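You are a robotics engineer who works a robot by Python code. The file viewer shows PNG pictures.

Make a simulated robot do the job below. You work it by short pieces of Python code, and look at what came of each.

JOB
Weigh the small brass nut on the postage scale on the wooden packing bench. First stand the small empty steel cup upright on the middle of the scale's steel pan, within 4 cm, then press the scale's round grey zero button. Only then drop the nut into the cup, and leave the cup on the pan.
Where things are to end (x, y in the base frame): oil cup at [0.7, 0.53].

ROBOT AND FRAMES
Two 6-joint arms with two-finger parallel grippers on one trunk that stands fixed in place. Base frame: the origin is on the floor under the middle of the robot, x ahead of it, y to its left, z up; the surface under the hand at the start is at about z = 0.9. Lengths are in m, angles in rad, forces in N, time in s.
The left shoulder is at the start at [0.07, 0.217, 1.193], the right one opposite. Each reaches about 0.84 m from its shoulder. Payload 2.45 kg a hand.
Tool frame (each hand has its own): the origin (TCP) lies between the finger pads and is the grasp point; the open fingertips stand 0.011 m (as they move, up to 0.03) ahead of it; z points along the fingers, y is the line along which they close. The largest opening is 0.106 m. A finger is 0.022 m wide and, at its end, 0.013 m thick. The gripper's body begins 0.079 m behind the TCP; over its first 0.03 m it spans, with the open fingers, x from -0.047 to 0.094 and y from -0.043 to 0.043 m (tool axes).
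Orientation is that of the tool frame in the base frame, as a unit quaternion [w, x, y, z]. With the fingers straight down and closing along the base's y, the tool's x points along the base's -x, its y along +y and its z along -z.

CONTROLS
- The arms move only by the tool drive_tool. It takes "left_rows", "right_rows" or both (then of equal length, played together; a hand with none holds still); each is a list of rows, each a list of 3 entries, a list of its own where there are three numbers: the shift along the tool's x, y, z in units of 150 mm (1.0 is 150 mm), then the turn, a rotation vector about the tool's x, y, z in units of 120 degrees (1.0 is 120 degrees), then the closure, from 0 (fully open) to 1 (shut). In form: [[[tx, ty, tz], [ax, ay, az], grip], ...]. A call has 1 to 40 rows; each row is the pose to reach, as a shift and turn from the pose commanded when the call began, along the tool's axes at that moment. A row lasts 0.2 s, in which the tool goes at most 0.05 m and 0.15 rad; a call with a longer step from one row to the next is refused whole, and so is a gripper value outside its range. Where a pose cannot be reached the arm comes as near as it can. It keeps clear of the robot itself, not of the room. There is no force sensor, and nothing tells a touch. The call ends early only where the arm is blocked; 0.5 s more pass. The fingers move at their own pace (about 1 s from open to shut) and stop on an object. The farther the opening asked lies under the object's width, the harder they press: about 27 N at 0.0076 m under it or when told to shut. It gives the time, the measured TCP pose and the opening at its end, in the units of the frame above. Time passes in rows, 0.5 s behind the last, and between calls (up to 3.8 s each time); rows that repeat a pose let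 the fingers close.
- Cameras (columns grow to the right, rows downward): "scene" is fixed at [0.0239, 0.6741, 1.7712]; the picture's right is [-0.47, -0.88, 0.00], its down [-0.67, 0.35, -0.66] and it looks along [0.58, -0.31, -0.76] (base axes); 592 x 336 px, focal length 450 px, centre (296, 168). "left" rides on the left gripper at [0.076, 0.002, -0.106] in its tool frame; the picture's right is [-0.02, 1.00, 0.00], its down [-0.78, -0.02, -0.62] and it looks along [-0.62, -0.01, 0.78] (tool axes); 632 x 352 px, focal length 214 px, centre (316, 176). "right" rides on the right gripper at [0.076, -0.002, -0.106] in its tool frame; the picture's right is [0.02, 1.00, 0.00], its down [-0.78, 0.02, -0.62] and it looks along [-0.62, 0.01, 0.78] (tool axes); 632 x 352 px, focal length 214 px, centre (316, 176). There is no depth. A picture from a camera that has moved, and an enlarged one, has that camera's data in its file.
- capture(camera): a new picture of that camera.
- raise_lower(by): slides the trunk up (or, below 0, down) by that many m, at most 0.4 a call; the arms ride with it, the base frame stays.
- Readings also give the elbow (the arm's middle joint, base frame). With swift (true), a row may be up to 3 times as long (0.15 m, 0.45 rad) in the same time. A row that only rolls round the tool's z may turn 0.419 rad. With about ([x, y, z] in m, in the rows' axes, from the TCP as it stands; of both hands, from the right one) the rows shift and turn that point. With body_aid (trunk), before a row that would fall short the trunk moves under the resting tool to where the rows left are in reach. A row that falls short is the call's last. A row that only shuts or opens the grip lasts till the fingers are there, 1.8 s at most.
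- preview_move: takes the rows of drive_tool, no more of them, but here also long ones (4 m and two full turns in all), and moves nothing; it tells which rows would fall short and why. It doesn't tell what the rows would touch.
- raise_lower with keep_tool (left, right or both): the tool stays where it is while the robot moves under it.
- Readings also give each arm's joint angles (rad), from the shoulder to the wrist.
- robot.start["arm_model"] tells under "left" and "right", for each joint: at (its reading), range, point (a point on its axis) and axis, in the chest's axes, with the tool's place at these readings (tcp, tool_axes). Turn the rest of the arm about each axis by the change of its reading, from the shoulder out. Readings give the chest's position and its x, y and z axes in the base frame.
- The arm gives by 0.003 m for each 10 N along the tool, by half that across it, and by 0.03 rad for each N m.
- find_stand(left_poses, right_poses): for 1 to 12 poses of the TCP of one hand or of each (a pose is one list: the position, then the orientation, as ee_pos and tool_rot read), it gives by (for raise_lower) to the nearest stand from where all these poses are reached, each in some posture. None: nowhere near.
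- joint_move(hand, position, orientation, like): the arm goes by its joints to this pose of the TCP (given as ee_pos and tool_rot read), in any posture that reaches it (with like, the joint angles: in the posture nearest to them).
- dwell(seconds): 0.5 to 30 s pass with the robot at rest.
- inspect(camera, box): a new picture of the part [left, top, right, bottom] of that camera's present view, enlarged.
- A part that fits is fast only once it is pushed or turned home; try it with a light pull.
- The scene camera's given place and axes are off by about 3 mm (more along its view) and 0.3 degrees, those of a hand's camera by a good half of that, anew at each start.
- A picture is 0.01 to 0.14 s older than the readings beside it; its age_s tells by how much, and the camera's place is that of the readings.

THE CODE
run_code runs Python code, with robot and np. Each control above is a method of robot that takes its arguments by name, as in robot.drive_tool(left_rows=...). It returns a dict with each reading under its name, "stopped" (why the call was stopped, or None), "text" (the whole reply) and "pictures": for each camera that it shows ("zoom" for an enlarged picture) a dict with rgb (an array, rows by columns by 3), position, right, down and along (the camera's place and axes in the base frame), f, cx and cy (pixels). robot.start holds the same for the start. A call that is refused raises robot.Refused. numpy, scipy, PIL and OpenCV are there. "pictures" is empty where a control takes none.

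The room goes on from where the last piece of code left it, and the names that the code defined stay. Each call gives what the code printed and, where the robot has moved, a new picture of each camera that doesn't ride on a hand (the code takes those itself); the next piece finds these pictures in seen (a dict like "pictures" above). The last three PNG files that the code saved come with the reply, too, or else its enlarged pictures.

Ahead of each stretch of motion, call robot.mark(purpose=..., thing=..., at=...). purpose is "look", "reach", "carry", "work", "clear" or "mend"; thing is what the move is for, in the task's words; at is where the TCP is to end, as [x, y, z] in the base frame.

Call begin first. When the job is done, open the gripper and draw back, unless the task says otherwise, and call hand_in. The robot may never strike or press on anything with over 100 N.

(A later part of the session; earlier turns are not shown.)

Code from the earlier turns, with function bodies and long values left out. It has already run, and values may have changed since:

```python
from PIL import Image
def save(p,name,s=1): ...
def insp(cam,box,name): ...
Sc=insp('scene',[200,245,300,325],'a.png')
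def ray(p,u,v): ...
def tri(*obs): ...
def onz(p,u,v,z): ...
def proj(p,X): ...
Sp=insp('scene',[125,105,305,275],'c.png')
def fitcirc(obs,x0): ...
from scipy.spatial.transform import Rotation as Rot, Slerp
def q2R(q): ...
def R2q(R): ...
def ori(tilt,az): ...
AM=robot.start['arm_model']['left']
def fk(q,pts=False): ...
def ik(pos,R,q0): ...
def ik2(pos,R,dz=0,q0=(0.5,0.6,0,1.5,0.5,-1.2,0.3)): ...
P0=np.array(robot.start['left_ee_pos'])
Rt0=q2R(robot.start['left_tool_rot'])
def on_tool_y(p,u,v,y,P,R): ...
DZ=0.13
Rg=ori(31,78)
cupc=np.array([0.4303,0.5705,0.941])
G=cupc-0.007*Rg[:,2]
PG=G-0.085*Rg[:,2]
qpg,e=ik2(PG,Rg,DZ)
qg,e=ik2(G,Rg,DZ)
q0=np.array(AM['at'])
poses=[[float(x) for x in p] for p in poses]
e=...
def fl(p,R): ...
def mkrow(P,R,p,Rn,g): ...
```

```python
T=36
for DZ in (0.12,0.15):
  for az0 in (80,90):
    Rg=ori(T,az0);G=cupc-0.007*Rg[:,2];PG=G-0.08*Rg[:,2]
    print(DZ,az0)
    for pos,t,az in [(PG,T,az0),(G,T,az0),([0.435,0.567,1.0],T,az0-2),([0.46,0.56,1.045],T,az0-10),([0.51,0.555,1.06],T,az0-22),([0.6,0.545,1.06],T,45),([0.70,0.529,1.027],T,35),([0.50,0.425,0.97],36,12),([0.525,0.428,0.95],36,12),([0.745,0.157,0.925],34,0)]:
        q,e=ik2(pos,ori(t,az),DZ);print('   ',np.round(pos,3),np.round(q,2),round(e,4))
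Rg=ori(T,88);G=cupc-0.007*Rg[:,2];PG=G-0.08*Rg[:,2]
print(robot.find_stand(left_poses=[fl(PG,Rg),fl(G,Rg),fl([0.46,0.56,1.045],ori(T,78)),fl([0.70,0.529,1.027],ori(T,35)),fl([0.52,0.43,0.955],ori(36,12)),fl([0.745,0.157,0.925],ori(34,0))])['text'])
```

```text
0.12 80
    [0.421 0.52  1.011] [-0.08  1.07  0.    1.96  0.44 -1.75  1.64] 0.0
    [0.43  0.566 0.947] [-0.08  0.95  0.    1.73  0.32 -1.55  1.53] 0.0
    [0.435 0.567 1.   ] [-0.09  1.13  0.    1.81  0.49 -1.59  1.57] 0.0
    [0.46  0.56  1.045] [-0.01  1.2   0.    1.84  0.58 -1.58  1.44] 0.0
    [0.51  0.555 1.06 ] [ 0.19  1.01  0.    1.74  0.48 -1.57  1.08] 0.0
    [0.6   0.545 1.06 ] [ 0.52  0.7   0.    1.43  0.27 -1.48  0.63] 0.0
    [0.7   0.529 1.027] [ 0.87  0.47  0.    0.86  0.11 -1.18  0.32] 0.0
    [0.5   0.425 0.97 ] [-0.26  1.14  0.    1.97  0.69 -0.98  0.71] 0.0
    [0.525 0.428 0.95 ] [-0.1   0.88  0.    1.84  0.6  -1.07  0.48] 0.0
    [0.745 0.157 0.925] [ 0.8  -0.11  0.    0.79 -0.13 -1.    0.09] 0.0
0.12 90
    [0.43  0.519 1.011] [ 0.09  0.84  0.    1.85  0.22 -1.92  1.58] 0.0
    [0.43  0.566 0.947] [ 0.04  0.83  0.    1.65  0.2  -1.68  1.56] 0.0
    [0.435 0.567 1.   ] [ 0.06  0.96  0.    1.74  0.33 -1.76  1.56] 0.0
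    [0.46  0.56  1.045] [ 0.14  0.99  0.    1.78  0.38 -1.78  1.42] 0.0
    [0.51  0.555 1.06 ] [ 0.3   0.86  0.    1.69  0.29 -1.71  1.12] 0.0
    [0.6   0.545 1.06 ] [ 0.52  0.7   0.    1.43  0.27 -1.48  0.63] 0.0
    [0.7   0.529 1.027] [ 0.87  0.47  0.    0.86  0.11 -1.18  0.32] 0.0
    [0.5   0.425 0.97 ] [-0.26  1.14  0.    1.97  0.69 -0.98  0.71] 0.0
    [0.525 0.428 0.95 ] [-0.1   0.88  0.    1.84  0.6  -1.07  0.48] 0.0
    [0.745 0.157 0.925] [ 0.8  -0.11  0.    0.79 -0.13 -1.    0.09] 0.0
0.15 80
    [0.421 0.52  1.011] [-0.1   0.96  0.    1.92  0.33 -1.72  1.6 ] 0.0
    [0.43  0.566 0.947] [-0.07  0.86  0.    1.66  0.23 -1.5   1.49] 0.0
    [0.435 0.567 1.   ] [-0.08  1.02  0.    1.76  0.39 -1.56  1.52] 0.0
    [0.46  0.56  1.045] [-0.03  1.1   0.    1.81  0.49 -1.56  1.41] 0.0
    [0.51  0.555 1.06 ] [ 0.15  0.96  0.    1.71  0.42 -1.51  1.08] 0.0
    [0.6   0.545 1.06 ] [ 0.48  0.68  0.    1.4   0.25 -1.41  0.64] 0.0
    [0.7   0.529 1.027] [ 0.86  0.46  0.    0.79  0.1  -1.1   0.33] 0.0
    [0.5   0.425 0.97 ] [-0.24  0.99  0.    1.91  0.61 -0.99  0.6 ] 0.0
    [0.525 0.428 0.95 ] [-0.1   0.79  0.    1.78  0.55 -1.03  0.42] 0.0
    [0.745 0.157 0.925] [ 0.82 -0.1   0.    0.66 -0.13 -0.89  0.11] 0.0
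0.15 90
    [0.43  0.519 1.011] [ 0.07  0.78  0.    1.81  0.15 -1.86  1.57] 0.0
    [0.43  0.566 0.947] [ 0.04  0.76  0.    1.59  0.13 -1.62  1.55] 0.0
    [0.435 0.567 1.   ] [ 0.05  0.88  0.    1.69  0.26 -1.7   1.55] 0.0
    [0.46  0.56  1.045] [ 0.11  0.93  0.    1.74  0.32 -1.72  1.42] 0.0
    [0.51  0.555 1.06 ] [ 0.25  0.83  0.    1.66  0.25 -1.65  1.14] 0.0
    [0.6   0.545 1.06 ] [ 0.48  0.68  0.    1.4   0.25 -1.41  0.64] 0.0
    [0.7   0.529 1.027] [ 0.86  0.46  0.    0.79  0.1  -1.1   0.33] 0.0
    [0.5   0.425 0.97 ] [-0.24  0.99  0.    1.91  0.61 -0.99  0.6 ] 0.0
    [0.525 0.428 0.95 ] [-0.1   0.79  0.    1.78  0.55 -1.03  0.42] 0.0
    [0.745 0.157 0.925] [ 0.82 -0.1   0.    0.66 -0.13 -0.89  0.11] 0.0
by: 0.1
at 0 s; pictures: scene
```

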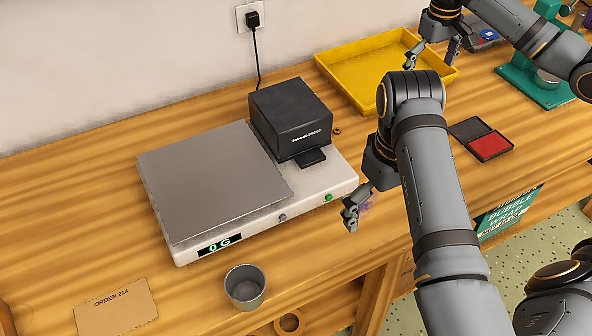

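```python
DZ=0.12;T=36;AZ=83
Rg=ori(T,AZ);G=cupc-0.007*Rg[:,2];PG=G-0.085*Rg[:,2]
qpg,e=ik2(PG,Rg,DZ);print(PG,qpg,e)
robot.mark(purpose='reach',thing='small empty steel cup',at=[float(x) for x in G])
r=robot.raise_lower(by=DZ);print(r['text'])
r=robot.joint_move(hand='left',position=[float(x) for x in PG],orientation=R2q(Rg),like=[float(x) for x in qpg]);print(r['text'])
L1=robot.capture(camera='left')['pictures']['left'];save(L1,'l.png',2)
print({k:v for k,v in L1.items() if k!='rgb'})
```

```text
[0.42370976 0.51682683 1.01542956] [-0.01813144  0.98545729  0.          1.94136291  0.37156305 -1.830797
  1.61470598] 9.24865937770904e-14
t: 2.1
left_ee_pos: [0.3155, 0.3675, 1.3325]
left_tool_rot: [-0.002, 0.001, 1.0, -0.001]
left_grip_width: 0.1061
left_joint angles: [0.513, 2.115, 0.0, 2.059, 2.269, -1.794, 0.421]
left_elbow: [0.018, 0.472, 1.464]
right_ee_pos: [0.6282, 0.0072, 1.27]
right_tool_rot: [0.0, 0.0, 1.0, -0.001]
right_grip_width: 0.1061
right_joint angles: [1.812, -0.367, 0.0, 0.12, 0.091, -1.916, 0.387]
right_elbow: [0.3347, -0.1117, 1.4077]
trunk travel left (down, up): [-0.785, 0.155]
chest position: [0.0036, 0.0019, 1.3133]
chest axes: [[1.0, 0.0, -0.003], [0.0, 1.0, -0.0018], [0.003, 0.0018, 1.0]]
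t: 5.6
left_ee_pos: [0.4234, 0.5155, 1.0155]
left_tool_rot: [0.231, -0.63, 0.712, 0.205]
left_grip_width: 0.1061
left_joint angles: [-0.035, 1.007, 0.0, 1.96, 0.391, -1.831, 1.641]
left_elbow: [0.0924, 0.4662, 1.1524]
right_ee_pos: [0.6277, 0.0086, 1.2706]
right_tool_rot: [0.0, 0.0, 1.0, -0.001]
right_grip_width: 0.1061
right_joint angles: [1.799, -0.368, 0.0, 0.145, 0.086, -1.929, 0.389]
right_elbow: [0.3362, -0.1083, 1.4032]
trunk travel left (down, up): [-0.785, 0.155]
chest position: [0.0038, 0.002, 1.3133]
chest axes: [[1.0, 0.0, -0.0031], [0.0, 1.0, -0.0018], [0.0031, 0.0018, 1.0]]
{'position': array([0.4066, 0.3936, 1.0555]), 'right': array([-0.9904,  0.1375,  0.0168]), 'down': array([0.0533, 0.2656, 0.9626]), 'along': array([ 0.1279,  0.9542, -0.2703]), 'f': 213.6, 'cx': 316.0, 'cy': 176.0, 'age_s': 0.1}
at 6 s; pictures: scene, l.png
```

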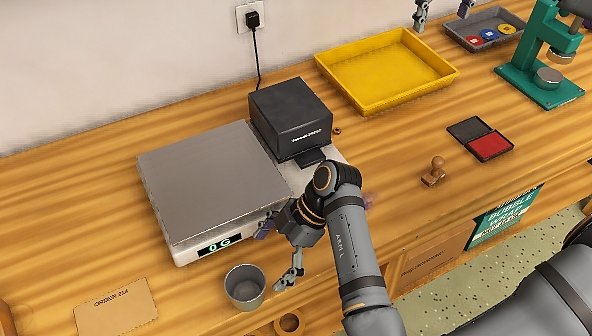

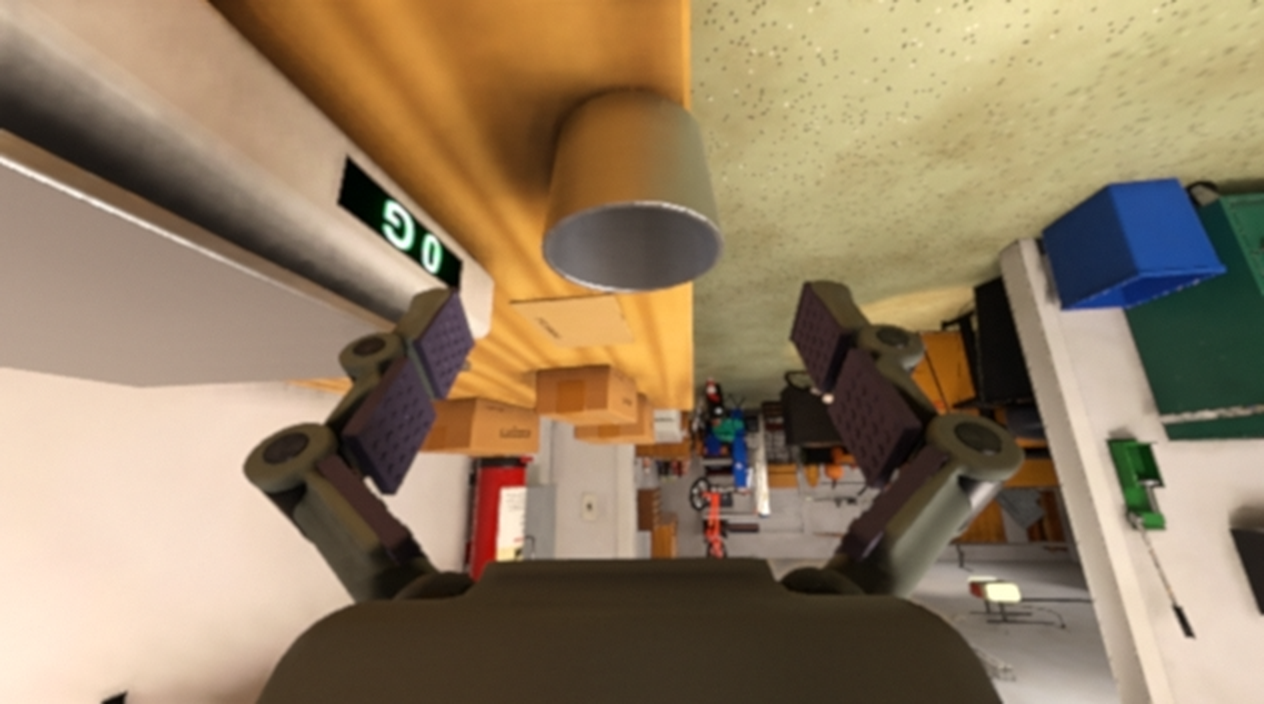

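```python
L1c=insp('left',[255,35,380,155],'a.png')
from PIL import ImageDraw
def overlay(p,polys,name,s=2):
    im=Image.fromarray(p['rgb'].astype(np.uint8)).resize((p['rgb'].shape[1]*s,p['rgb'].shape[0]*s),Image.LANCZOS);d=ImageDraw.Draw(im)
    for poly in polys:
        for X in poly:
            u,v=proj(p,X)*s;d.ellipse([u-1.2,v-1.2,u+1.2,v+1.2],fill=(255,0,0))
    im.save(name)
def circ(x,y,z,r,n=48): return [np.array([x+r*np.cos(a),y+r*np.sin(a),z]) for a in np.linspace(0,2*np.pi,n,endpoint=False)]
overlay(L1c,[circ(.4303,.5705,.9586,.0413),circ(.4303,.5705,.90,.035)],'a.png')
overlay(Sc,[circ(.4303,.5705,.9586,.0413),circ(.4303,.5705,.90,.035)],'b.png')
```

```text
a.png (352, 632, 3) {'position': [0.4066, 0.3936, 1.0555], 'right': [-0.9904, 0.1375, 0.0168], 'down': [0.0533, 0.2656, 0.9626], 'along': [0.1279, 0.9542, -0.2703], 'f': 626.6, 'cx': 311.6, 'cy': 413.6, 'age_s': 0.1}
at 6 s; pictures: a.png, b.png
```

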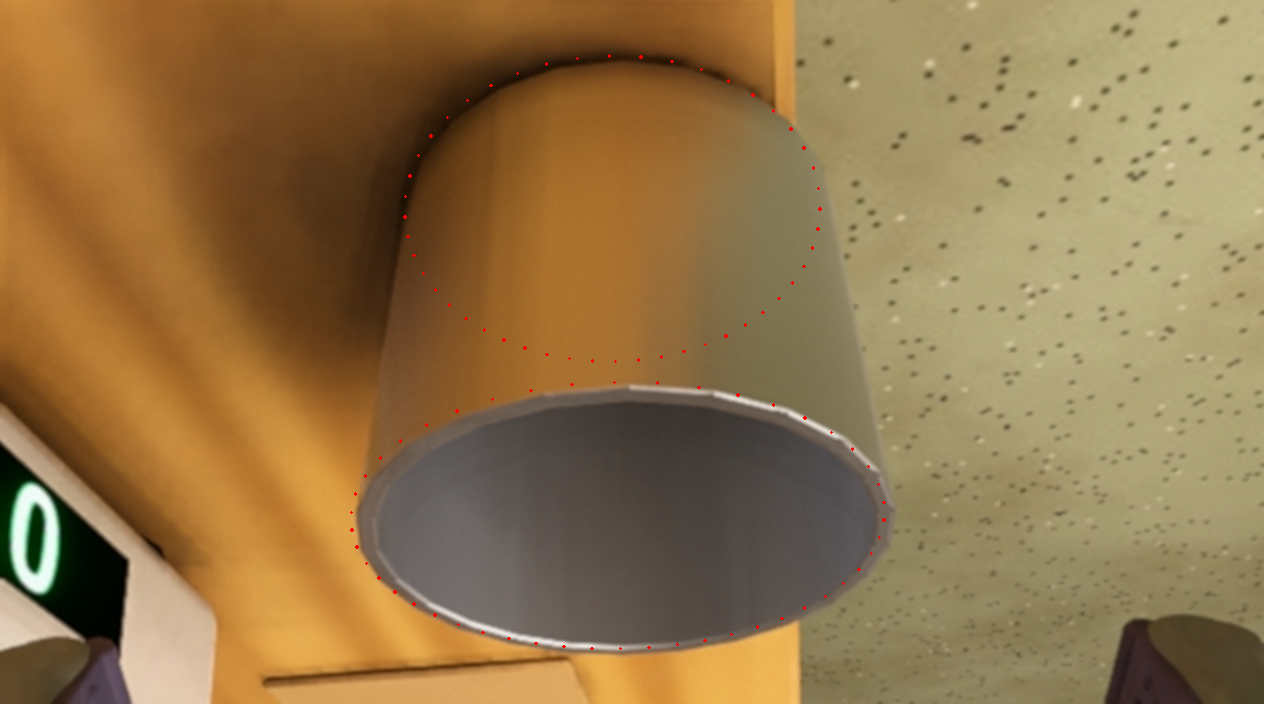

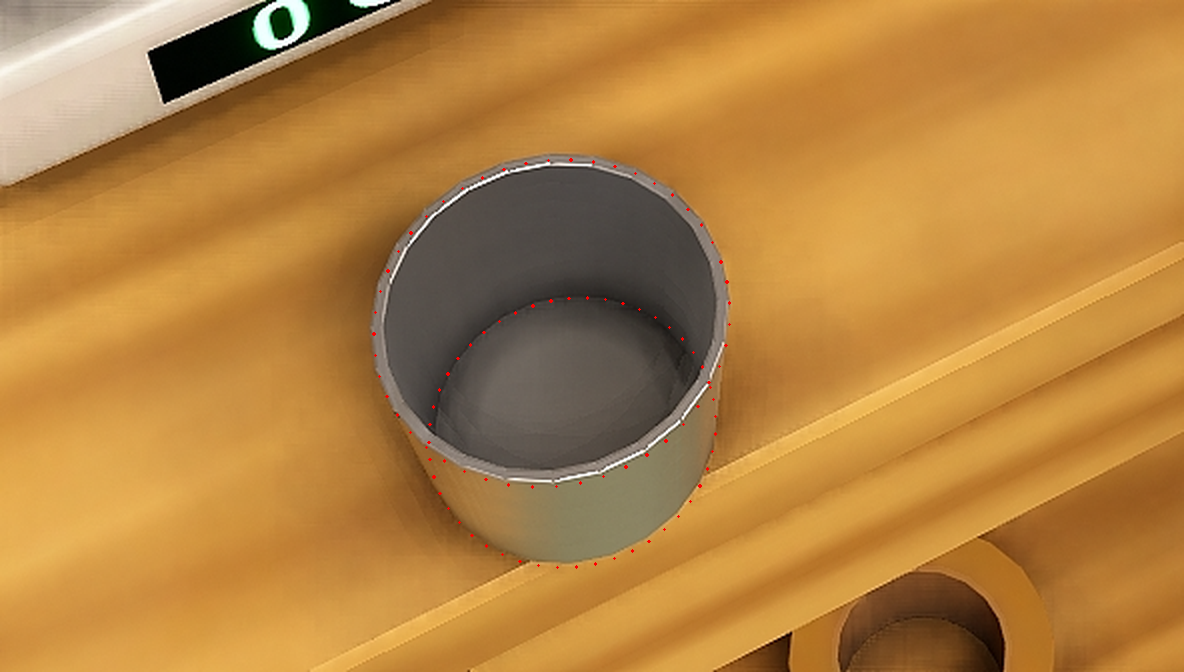

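```python
from scipy.interpolate import PchipInterpolator, CubicSpline
cmd={'p':PG.copy(),'R':Rg.copy(),'g':0.0}
def plan(wps,n,ease=True,gfun=None):
    """smooth path from the commanded pose through wps [(pos,tilt,az)], n rows"""
    P=np.array([cmd['p']]+[w[0] for w in wps],float)
    A=np.array([cmd['ta']]+[w[1:3] for w in wps],float)
    d=np.linalg.norm(np.diff(P,axis=0),axis=1)+0.1*np.radians(np.linalg.norm(np.diff(A,axis=0),axis=1))+1e-6
    s=np.r_[0,np.cumsum(d)];s/=s[-1]
    fP=PchipInterpolator(s,P);fA=PchipInterpolator(s,A)
    u=np.arange(1,n+1)/n
    if ease: u=0.75*(0.5-0.5*np.cos(np.pi*u))+0.25*u
    return [(fP(x),tuple(fA(x)),(gfun(i,x) if gfun else cmd['g'])) for i,x in enumerate(u)]
def torows(path):
    return [mkrow(cmd['p'],cmd['R'],p,ori(*ta),g) for p,ta,g in path]
def check(path,show=False):
    pp,RR=cmd['p'],cmd['R'];ms=ma=0
    for p,ta,g in path:
        R=ori(*ta);ms=max(ms,np.linalg.norm(p-pp));ma=max(ma,Rot.from_matrix(RR.T@R).magnitude());pp,RR=p,R
        if show: print(np.round(p,3),np.round(ta,1),round(g,2))
    print('max step',round(ms,3),round(ma,3));t=robot.preview_move(left_rows=torows(path))['text'];print(t);return t
def go(path):
    r=robot.drive_tool(left_rows=torows(path))
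    p,ta,g=path[-1];cmd.update(p=np.array(p),R=ori(*ta),ta=ta,g=g)
    print('stopped',r['stopped'],'t',r['t'],'pos',r['left_ee_pos'],'err',np.round(np.array(r['left_ee_pos'])-p,4),'roterr',np.round(Rot.from_matrix(q2R(r['left_tool_rot'])@cmd['R'].T).as_rotvec(),3),'w',r['left_grip_width'],'q',r['left_joint angles'],'chest',r['chest position'])
    if r['stopped']: print(r['text'])
    return r
cmd['ta']=(T,AZ)
cupc=np.array([0.4295,0.571,0.941]);G=cupc-0.007*Rg[:,2]
path=plan([(G,T,AZ)],5)
path+=[(G,(T,AZ),0.0),(G,(T,AZ),1.0)]
t=check(path)
if 'short' not in t:
    r=go(path)
    L2=robot.capture(camera='left')['pictures']['left'];save(L2,'l.png',2)
    S2=insp('scene',[190,225,320,325],'a.png')
```

```text
max step 0.024 0
every row is in reach
stopped None t 8.2 pos [0.4294, 0.5675, 0.9466] err [ 0.0004  0.0006 -0.0001] roterr [-0.002  0.003 -0.   ] w 0.0815 q [-0.068, 0.934, 0.0, 1.728, 0.302, -1.595, 1.559] chest [0.0039, 0.0022, 1.3133]
a.png (336, 592, 3) {'position': [0.0239, 0.6741, 1.7712], 'right': [-0.4693, -0.8831, 0.0], 'down': [-0.667, 0.3544, -0.6554], 'along': [0.5787, -0.3075, -0.7553], 'f': 1512.9, 'cx': 433.8, 'cy': -191.5, 'age_s': 0.107}
at 8 s; pictures: scene, l.png, a.png
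```

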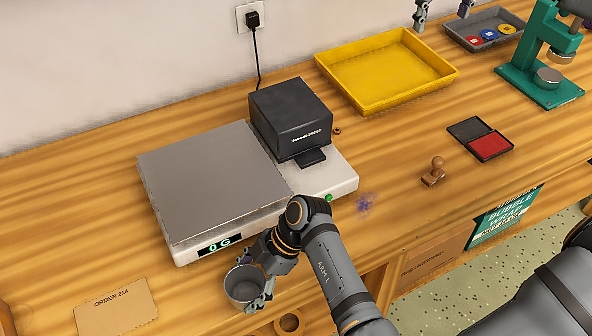

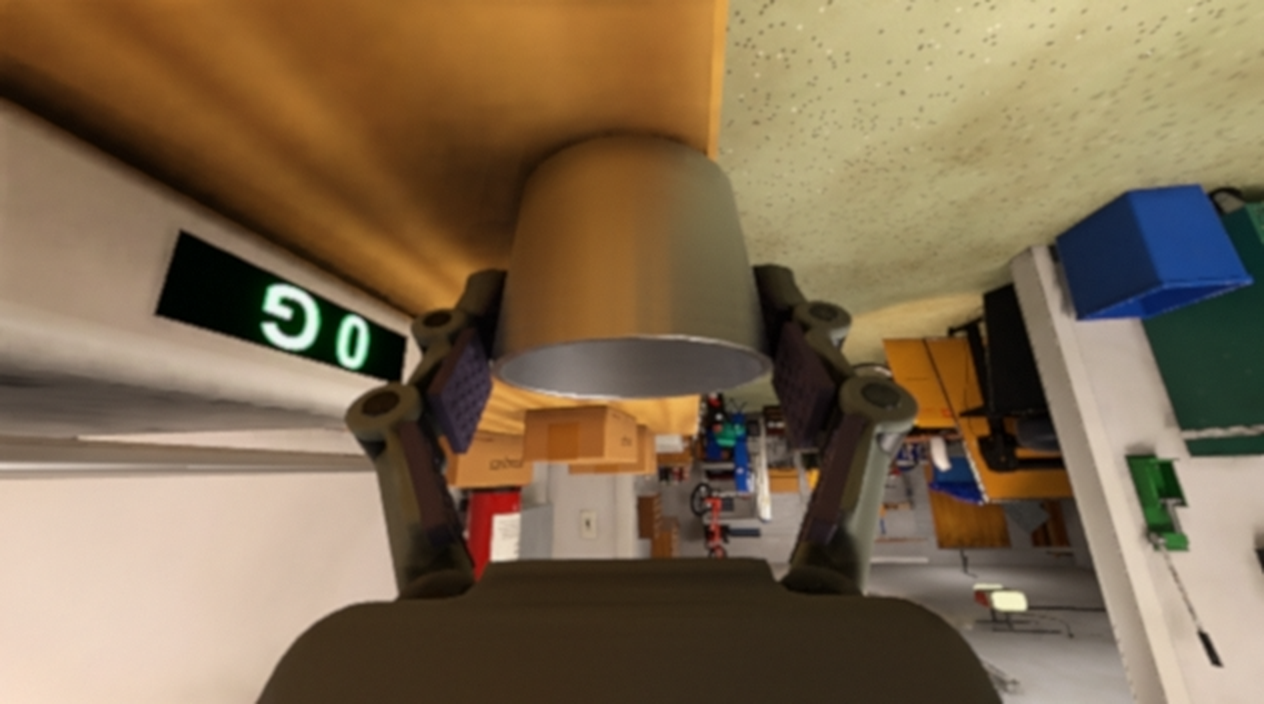

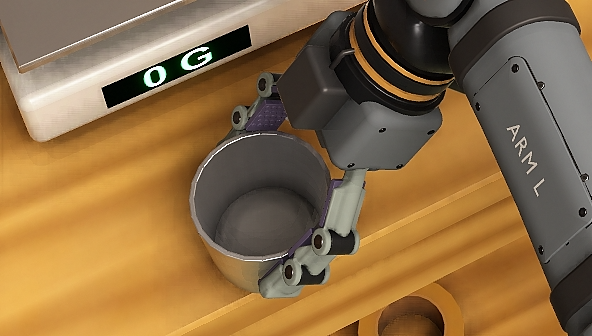

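```python
L2p=insp('left',[0,190,100,250],'a.png')
def online(x,y0,y1,z): return [np.array([x,y,z]) for y in np.linspace(y0,y1,40)]
overlay(L2p,[online(0.565,0.45,0.67,0.98),online(0.842,0.45,0.67,0.98)],'a.png')
overlay(L1,[online(0.565,0.39,0.67,0.98),online(0.842,0.39,0.67,0.98),online(0.551,0.39,0.67,0.9)],'b.png')
AZp=35
Rp_=ori(T,AZp)
PL=np.array([0.701,0.5305,0.941+0.080])-0.007*Rp_[:,2]
path=plan([(G+[0.004,0,0.06],T,AZ-1),(G+[0.035,-0.004,0.112],T,AZ-9),([0.55,0.55,1.07],T,57),([0.66,0.533,1.066],T,39),(PL+[0,0,0.015],T,AZp),(PL+[0,0,0.001],T,AZp)],19)
check(path,True)
```

```text
a.png (352, 632, 3) {'position': [0.4119, 0.4447, 0.987], 'right': [-0.9903, 0.1377, 0.0159], 'down': [0.0524, 0.2656, 0.9626], 'along': [0.1283, 0.9542, -0.2703], 'f': 1253.1, 'cx': 1853.9, 'cy': -82.1, 'age_s': 0.115}
[0.429 0.567 0.956] [36. 83.] 1.0
[0.43  0.567 0.969] [36.  82.9] 1.0
[0.431 0.567 0.987] [36.  82.6] 1.0
[0.433 0.567 1.006] [36. 82.] 1.0
[0.439 0.566 1.028] [36.  80.3] 1.0
[0.453 0.564 1.05 ] [36.  76.8] 1.0
[0.469 0.562 1.06 ] [36.  72.7] 1.0
[0.492 0.559 1.065] [36.  68.1] 1.0
[0.519 0.555 1.069] [36.  62.8] 1.0
[0.546 0.551 1.07 ] [36.  57.7] 1.0
[0.572 0.547 1.07 ] [36. 53.] 1.0
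[0.598 0.542 1.069] [36.  48.4] 1.0
[0.623 0.539 1.068] [36.  44.4] 1.0
[0.645 0.535 1.067] [36. 41.] 1.0
[0.664 0.532 1.065] [36.  38.5] 1.0
[0.684 0.53  1.057] [36.  36.3] 1.0
[0.696 0.528 1.047] [36.  35.1] 1.0
[0.698 0.528 1.037] [36. 35.] 1.0
[0.698 0.528 1.028] [36. 35.] 1.0
max step 0.028 0.091
every row is in reach
at 8 s; pictures: scene, a.png, b.png
```

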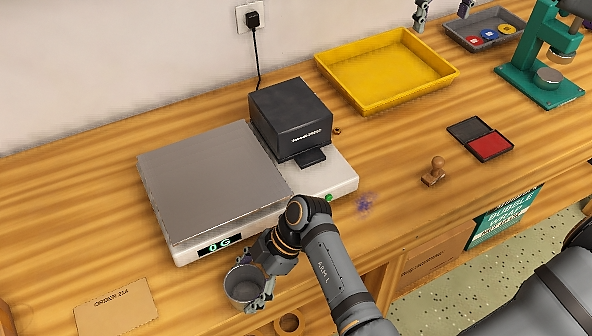

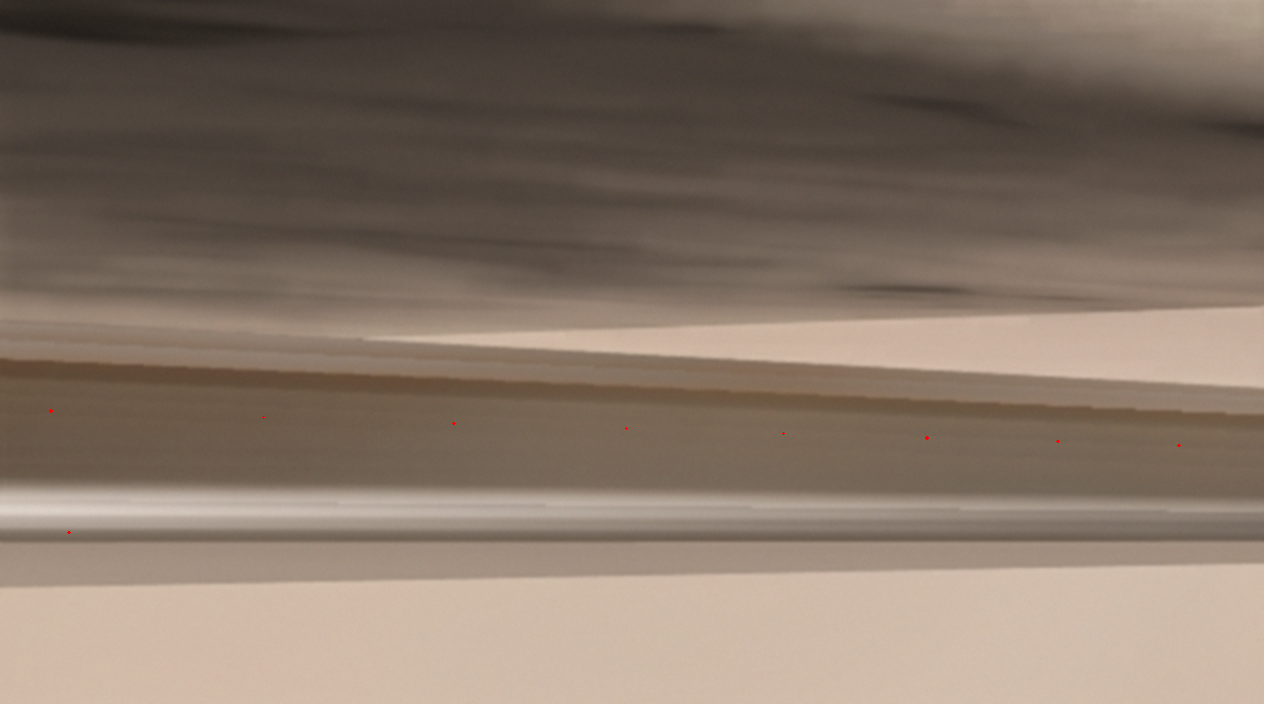

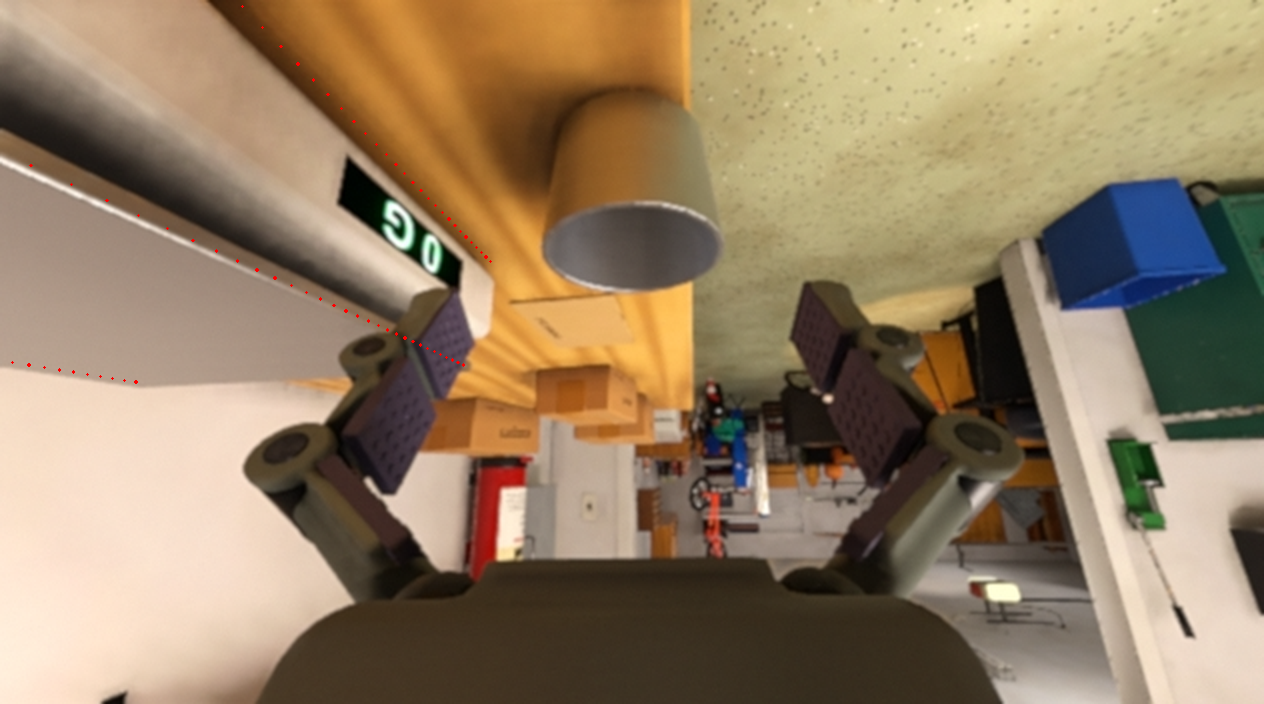

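```python
def onx(p,u,v,x):
    o,d=ray(p,u,v);return np.round(o+d*(x-o[0])/d[0],4)
print('pan front top',onx(L2p,0,270,0.564),onx(L2p,630,270,0.564),'far',onx(L2p,0,293.5,0.84))
print('L1 pan',onx(L1,0,165/2,0.564),onx(L1,0,368/2,0.84),tri((L1,140/2,386/2),(Sp,141,100)))
L2c=insp('left',[240,55,395,210],'a.png')
overlay(L2c,[circ(.4295,.571,.9595,.0415),circ(.4295,.571,.90,.035)],'a.png')
L1d=insp('left',[0,50,180,210],'b.png')
overlay(L1d,[online(0.563,0.39,0.67,0.984),online(0.84,0.39,0.67,0.984)],'b.png')
overlay(Sp,[online(0.562,0.392,0.669,0.984),online(0.838,0.392,0.669,0.984)],'c.png')
```

```text
pan front top [0.564  0.5227 0.9848] [0.564  0.5672 0.9849] far [0.84   0.6655 0.9856]
L1 pan [0.564  0.4572 0.9837] [0.84   0.6003 0.9851] (array([0.8382, 0.6698, 0.9838]), [0.0008, 0.0008])
a.png (352, 632, 3) {'position': [0.4119, 0.4447, 0.987], 'right': [-0.9903, 0.1377, 0.0159], 'down': [0.0524, 0.2656, 0.9626], 'along': [0.1283, 0.9542, -0.2703], 'f': 485.1, 'cx': 312.6, 'cy': 274.8, 'age_s': 0.115}
b.png (352, 632, 3) {'position': [0.4119, 0.4447, 0.987], 'right': [-0.9903, 0.1377, 0.0159], 'down': [0.0524, 0.2656, 0.9626], 'along': [0.1283, 0.9542, -0.2703], 'f': 469.9, 'cx': 695.2, 'cy': 277.2, 'age_s': 0.115}
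at 8 s; pictures: a.png, b.png, c.png
```

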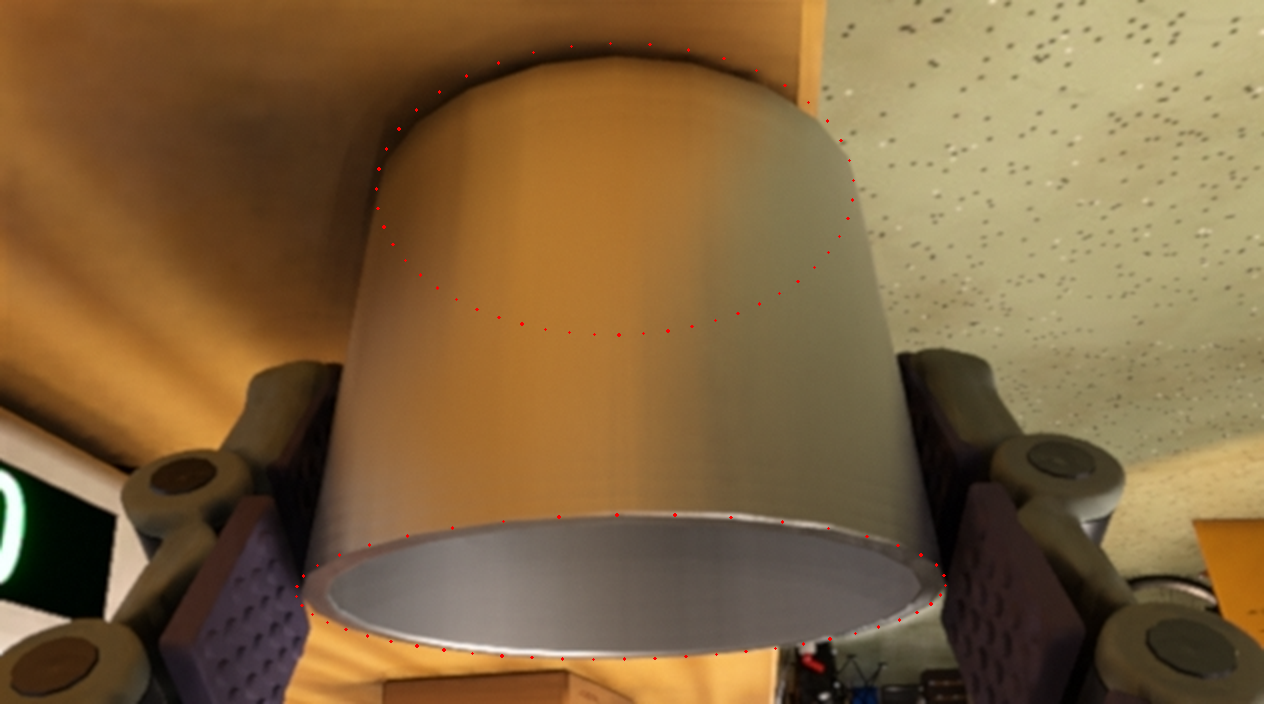

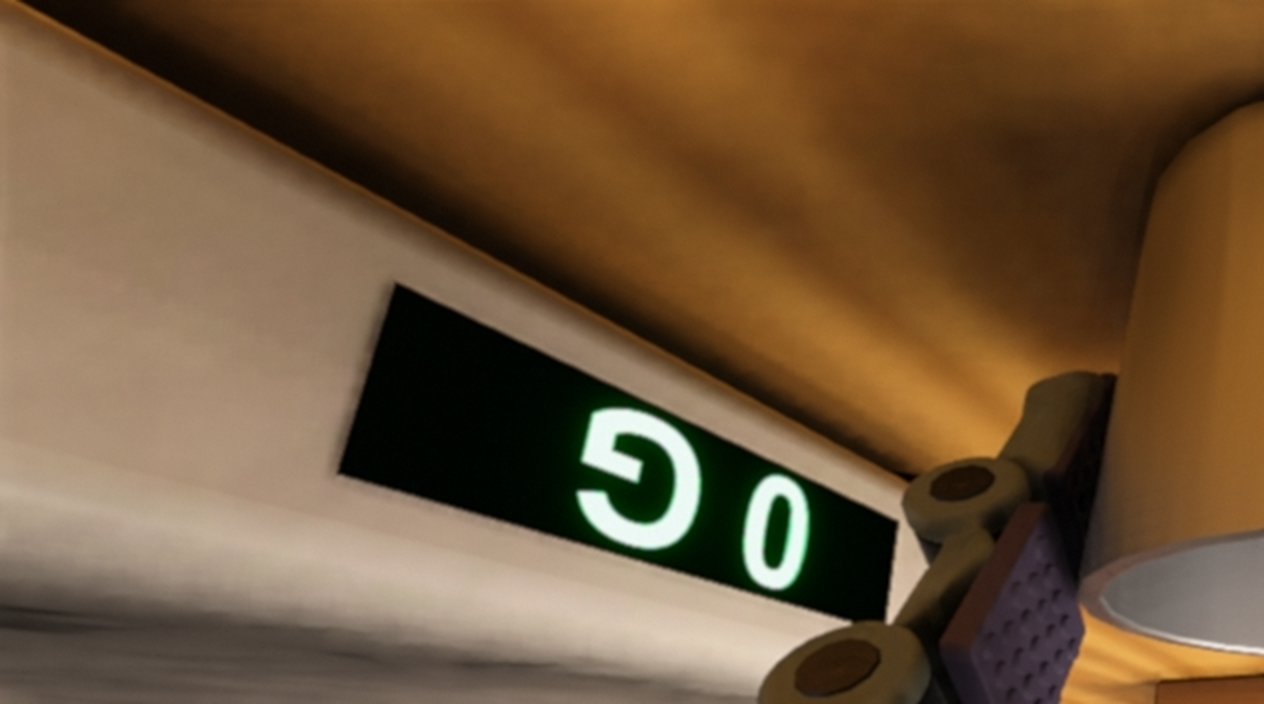

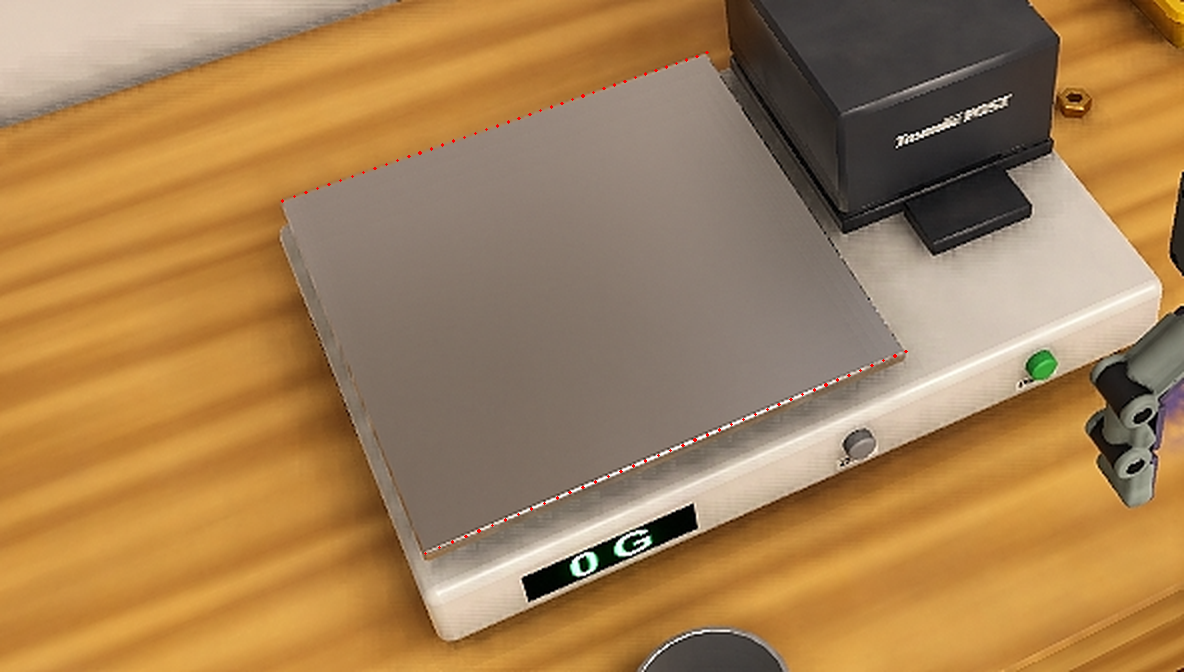

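```python
PL=np.array([0.700,0.5303,0.941+0.0835])-0.007*Rp_[:,2]
path=plan([(G+[0.004,0,0.06],T,AZ-1),(G+[0.035,-0.004,0.115],T,AZ-9),([0.55,0.55,1.074],T,57),([0.66,0.533,1.07],T,39),(PL+[0,0,0.016],T,AZp),(PL+[0,0,0.004],T,AZp)],18)
path+=[(PL.copy(),(T,AZp),1.0)]
t=check(path)
if 'short' not in t:
    robot.mark(purpose='carry',thing='small empty steel cup',at=[float(x) for x in PL])
    r=go(path)
    L3=robot.capture(camera='left')['pictures']['left'];save(L3,'l.png',2)
    S3=insp('scene',[125,105,325,275],'a.png')
    L3c=insp('left',[240,55,395,210],'b.png')
    overlay(L3c,[circ(.70,.5303,.9595+.0835,.0415),circ(.70,.5303,.9835,.035)],'b.png')
```

```text
max step 0.03 0.097
every row is in reach
stopped None t 12.6 pos [0.698, 0.5287, 1.0308] err [0.0014 0.0008 0.0006] roterr [-0.002  0.003 -0.003] w 0.0815 q [0.833, 0.482, 0.0, 0.941, 0.126, -1.223, 0.337] chest [0.0046, 0.0016, 1.3137]
a.png (336, 592, 3) {'position': [0.0239, 0.6741, 1.7712], 'right': [-0.4693, -0.8831, 0.0], 'down': [-0.667, 0.3544, -0.6554], 'along': [0.5787, -0.3075, -0.7553], 'f': 889.9, 'cx': 436.3, 'cy': 124.5, 'age_s': 0.105}
b.png (352, 632, 3) {'position': [0.5957, 0.4583, 1.0718], 'right': [-0.5597, 0.8285, 0.0123], 'down': [0.2317, 0.1423, 0.9623], 'along': [0.7956, 0.5415, -0.2717], 'f': 485.1, 'cx': 312.6, 'cy': 274.8, 'age_s': 0.112}
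at 13 s; pictures: scene, l.png, a.png, b.png
```

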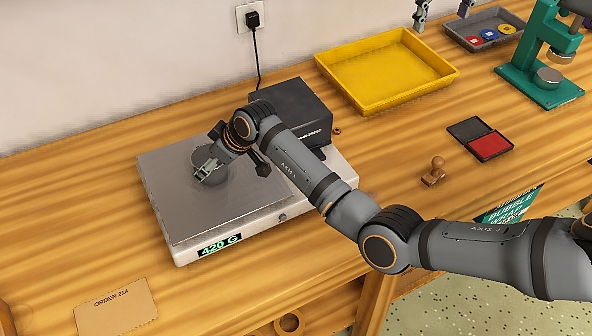

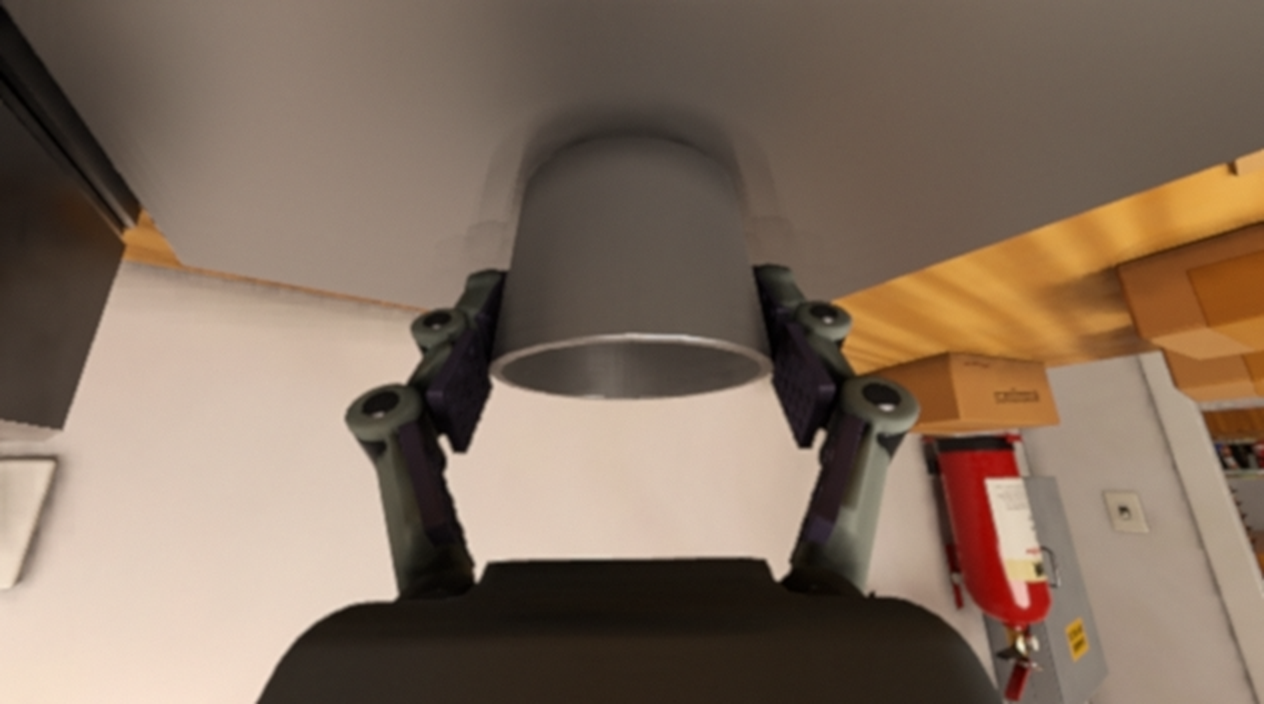

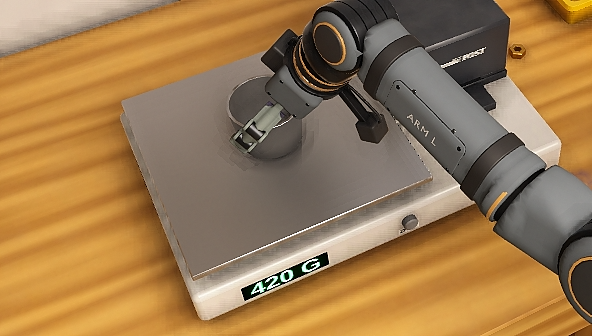

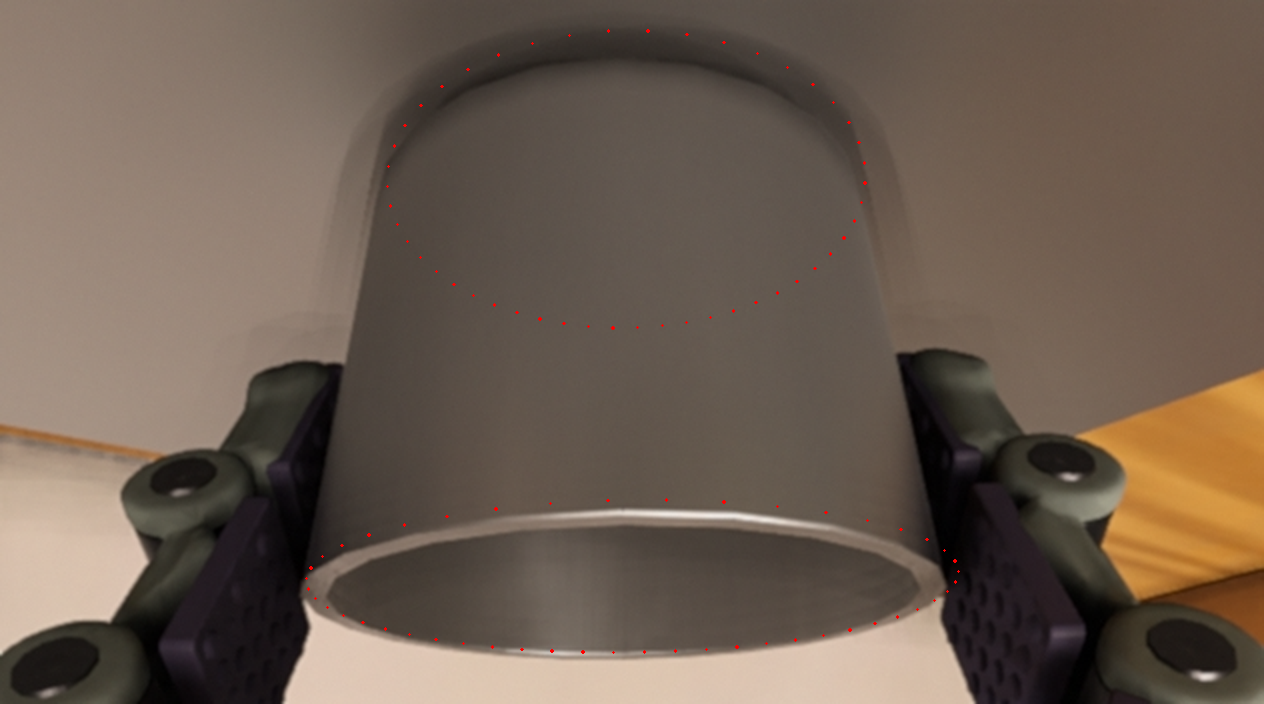

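```python
qn=np.array(r['left_joint angles'])
for t_,az in [(36,0),(36,8),(36,15),(32,0),(32,8)]:
    for pos in ([0.51,0.43,1.02],[0.498,0.43,0.985],[0.50,0.43,0.955],[0.525,0.43,0.953]):
        q,e=ik2(pos,ori(t_,az),0.1215);print(t_,az,pos,np.round(q,2),round(e,4))
```

```text
36 0 [0.51, 0.43, 1.02] [-0.36  1.57  0.    1.93  1.08 -0.69  0.6 ] 0.0068
36 0 [0.498, 0.43, 0.985] [-0.47  1.57  0.    1.93  0.97 -0.59  0.69] 0.0041
36 0 [0.5, 0.43, 0.955] [-0.32  1.22  0.    1.88  0.9  -0.77  0.42] 0.0
36 0 [0.525, 0.43, 0.953] [-0.14  1.    0.    1.8   0.85 -0.94  0.23] 0.0
36 8 [0.51, 0.43, 1.02] [-0.36  1.57  0.    1.98  0.94 -0.76  0.85] 0.0011
36 8 [0.498, 0.43, 0.985] [-0.38  1.43  0.    1.98  0.82 -0.78  0.81] 0.0
36 8 [0.5, 0.43, 0.955] [-0.28  1.13  0.    1.92  0.73 -0.9   0.59] 0.0
36 8 [0.525, 0.43, 0.953] [-0.12  0.93  0.    1.83  0.69 -1.02  0.41] 0.0
36 15 [0.51, 0.43, 1.02] [-0.2   1.28  0.    2.01  0.79 -1.04  0.81] 0.0
36 15 [0.498, 0.43, 0.985] [-0.28  1.23  0.    2.    0.7  -0.98  0.82] 0.0
36 15 [0.5, 0.43, 0.955] [-0.23  1.03  0.    1.94  0.61 -1.02  0.69] 0.0
36 15 [0.525, 0.43, 0.953] [-0.09  0.86  0.    1.85  0.56 -1.11  0.53] 0.0
32 0 [0.51, 0.43, 1.02] [-0.25  1.45  0.    1.92  1.13 -0.86  0.47] 0.0
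32 0 [0.498, 0.43, 0.985] [-0.32  1.39  0.    1.91  1.04 -0.81  0.47] 0.0
32 0 [0.5, 0.43, 0.955] [-0.23  1.14  0.    1.86  0.93 -0.93  0.33] 0.0
32 0 [0.525, 0.43, 0.953] [-0.07  0.95  0.    1.77  0.85 -1.07  0.18] 0.0
32 8 [0.51, 0.43, 1.02] [-0.16  1.29  0.    1.95  0.95 -1.04  0.59] 0.0
32 8 [0.498, 0.43, 0.985] [-0.25  1.26  0.    1.94  0.88 -0.97  0.61] 0.0
32 8 [0.5, 0.43, 0.955] [-0.2   1.07  0.    1.89  0.78 -1.02  0.49] 0.0
32 8 [0.525, 0.43, 0.953] [-0.05  0.89  0.    1.8   0.71 -1.13  0.35] 0.0
at 13 s; pictures: none, as the robot has not moved
```

```python
TB,AB=32,12
PB=np.array([0.497,0.432,0.956])
back=PL-0.075*Rp_[:,2]
p1=[(PL.copy(),(T,AZp),0.0)]
cmd_g=cmd['g'];cmd['g']=0.0
p2=plan([(PL-0.04*Rp_[:,2],T,AZp),(back+[-0.012,-0.004,-0.004],T,AZp-1),([0.58,0.468,1.082],35,27),([0.52,0.443,1.05],33,20),([0.500,0.434,1.0],TB,15),(PB,TB,AB)],15,gfun=lambda i,x:float(np.clip((i-4)/4,0,1)))
cmd['g']=cmd_g
path=p1+p2
t=check(path,True)
q=qn
for p,ta,g in path:
    q,e=ik(p-[0,0,0.1215],ori(*ta),q);print(np.round(q,2),round(e,4))
```

```text
[0.697 0.528 1.03 ] [36 35] 0.0
[0.693 0.525 1.038] [36. 35.] 0.0
[0.686 0.52  1.051] [36. 35.] 0.0
[0.675 0.513 1.066] [36. 35.] 0.0
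[0.657 0.503 1.084] [36.  34.4] 0.0
[0.636 0.492 1.087] [35.9 33.1] 0.0
[0.61  0.481 1.085] [35.6 30.5] 0.25
[0.583 0.469 1.082] [35.1 27.3] 0.5
[0.555 0.458 1.075] [34.3 24.4] 0.75
[0.53  0.447 1.06 ] [33.4 21.6] 1.0
[0.514 0.441 1.042] [32.7 18.9] 1.0
[0.504 0.436 1.018] [32.2 16.5] 1.0
[0.5   0.434 0.996] [32.  14.7] 1.0
[0.498 0.433 0.978] [32.  13.4] 1.0
[0.497 0.432 0.965] [32.  12.5] 1.0
[0.497 0.432 0.956] [32. 12.] 1.0
max step 0.031 0.056
every row is in reach
[ 0.85  0.47  0.    0.9   0.12 -1.2   0.33] 0.0
[ 0.83  0.48  0.    0.95  0.12 -1.23  0.34] 0.0
[ 0.81  0.49  0.    1.04  0.14 -1.29  0.35] 0.0
[ 0.76  0.51  0.    1.15  0.16 -1.37  0.37] 0.0
[ 0.71  0.54  0.    1.29  0.2  -1.45  0.39] 0.0
[ 0.62  0.59  0.    1.43  0.26 -1.51  0.43] 0.0
[ 0.51  0.67  0.    1.58  0.37 -1.53  0.46] 0.0
[ 0.38  0.77  0.    1.72  0.49 -1.53  0.52] 0.0
[ 0.25  0.91  0.    1.83  0.63 -1.48  0.59] 0.0
[ 0.09  1.07  0.    1.93  0.75 -1.37  0.69] 0.0
[-0.05  1.2   0.    1.97  0.83 -1.23  0.75] 0.0
[-0.15  1.26  0.    1.98  0.84 -1.13  0.77] 0.0
[-0.19  1.21  0.    1.97  0.81 -1.08  0.72] 0.0
[-0.2   1.15  0.    1.94  0.78 -1.07  0.67] 0.0
[-0.21  1.1   0.    1.92  0.75 -1.06  0.62] 0.0
[-0.2   1.06  0.    1.91  0.73 -1.05  0.59] 0.0
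at 13 s; pictures: scene
```

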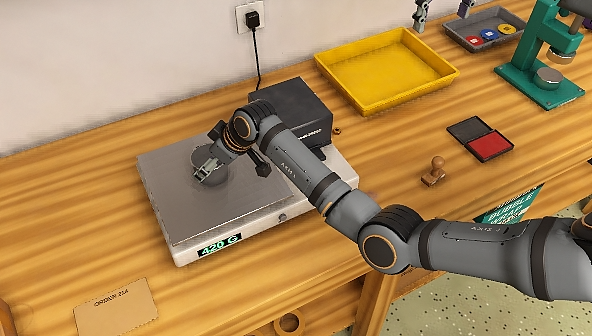

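```python
robot.mark(purpose='clear',thing='small empty steel cup',at=[float(x) for x in path[4][0]])
r=go(path[:1])
robot.mark(purpose='reach',thing='round grey zero button',at=[float(x) for x in PB])
r=go(path[1:])
L4=robot.capture(camera='left')['pictures']['left'];save(L4,'l.png',2)
S4=insp('scene',[165,130,345,275],'a.png')
L4c=insp('left',[250,90,390,240],'b.png')
```

```text
stopped None t 13.5 pos [0.6973, 0.5279, 1.0291] err [ 0.0007 -0.     -0.0011] roterr [-0.002  0.003 -0.003] w 0.1061 q [0.827, 0.482, 0.0, 0.942, 0.127, -1.22, 0.339] chest [0.0051, 0.0019, 1.3136]
stopped None t 17.0 pos [0.4952, 0.4305, 0.9571] err [-0.0018 -0.0015  0.0011] roterr [-0.002 -0.002  0.   ] w 0.0001 q [-0.236, 1.107, 0.0, 1.937, 0.735, -1.035, 0.637] chest [0.0051, 0.0038, 1.3141]
a.png (336, 592, 3) {'position': [0.0239, 0.6741, 1.7712], 'right': [-0.4693, -0.8831, 0.0], 'down': [-0.667, 0.3544, -0.6554], 'along': [0.5787, -0.3075, -0.7553], 'f': 1043.4, 'cx': 391.0, 'cy': 88.1, 'age_s': 0.102}
b.png (352, 632, 3) {'position': [0.3782, 0.4076, 1.0045], 'right': [-0.1936, 0.9811, 0.0103], 'down': [0.3301, 0.0552, 0.9424], 'along': [0.9239, 0.1858, -0.3345], 'f': 501.3, 'cx': 306.6, 'cy': 201.8, 'age_s': 0.11}
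at 17 s; pictures: scene, l.png, a.png, b.png
```

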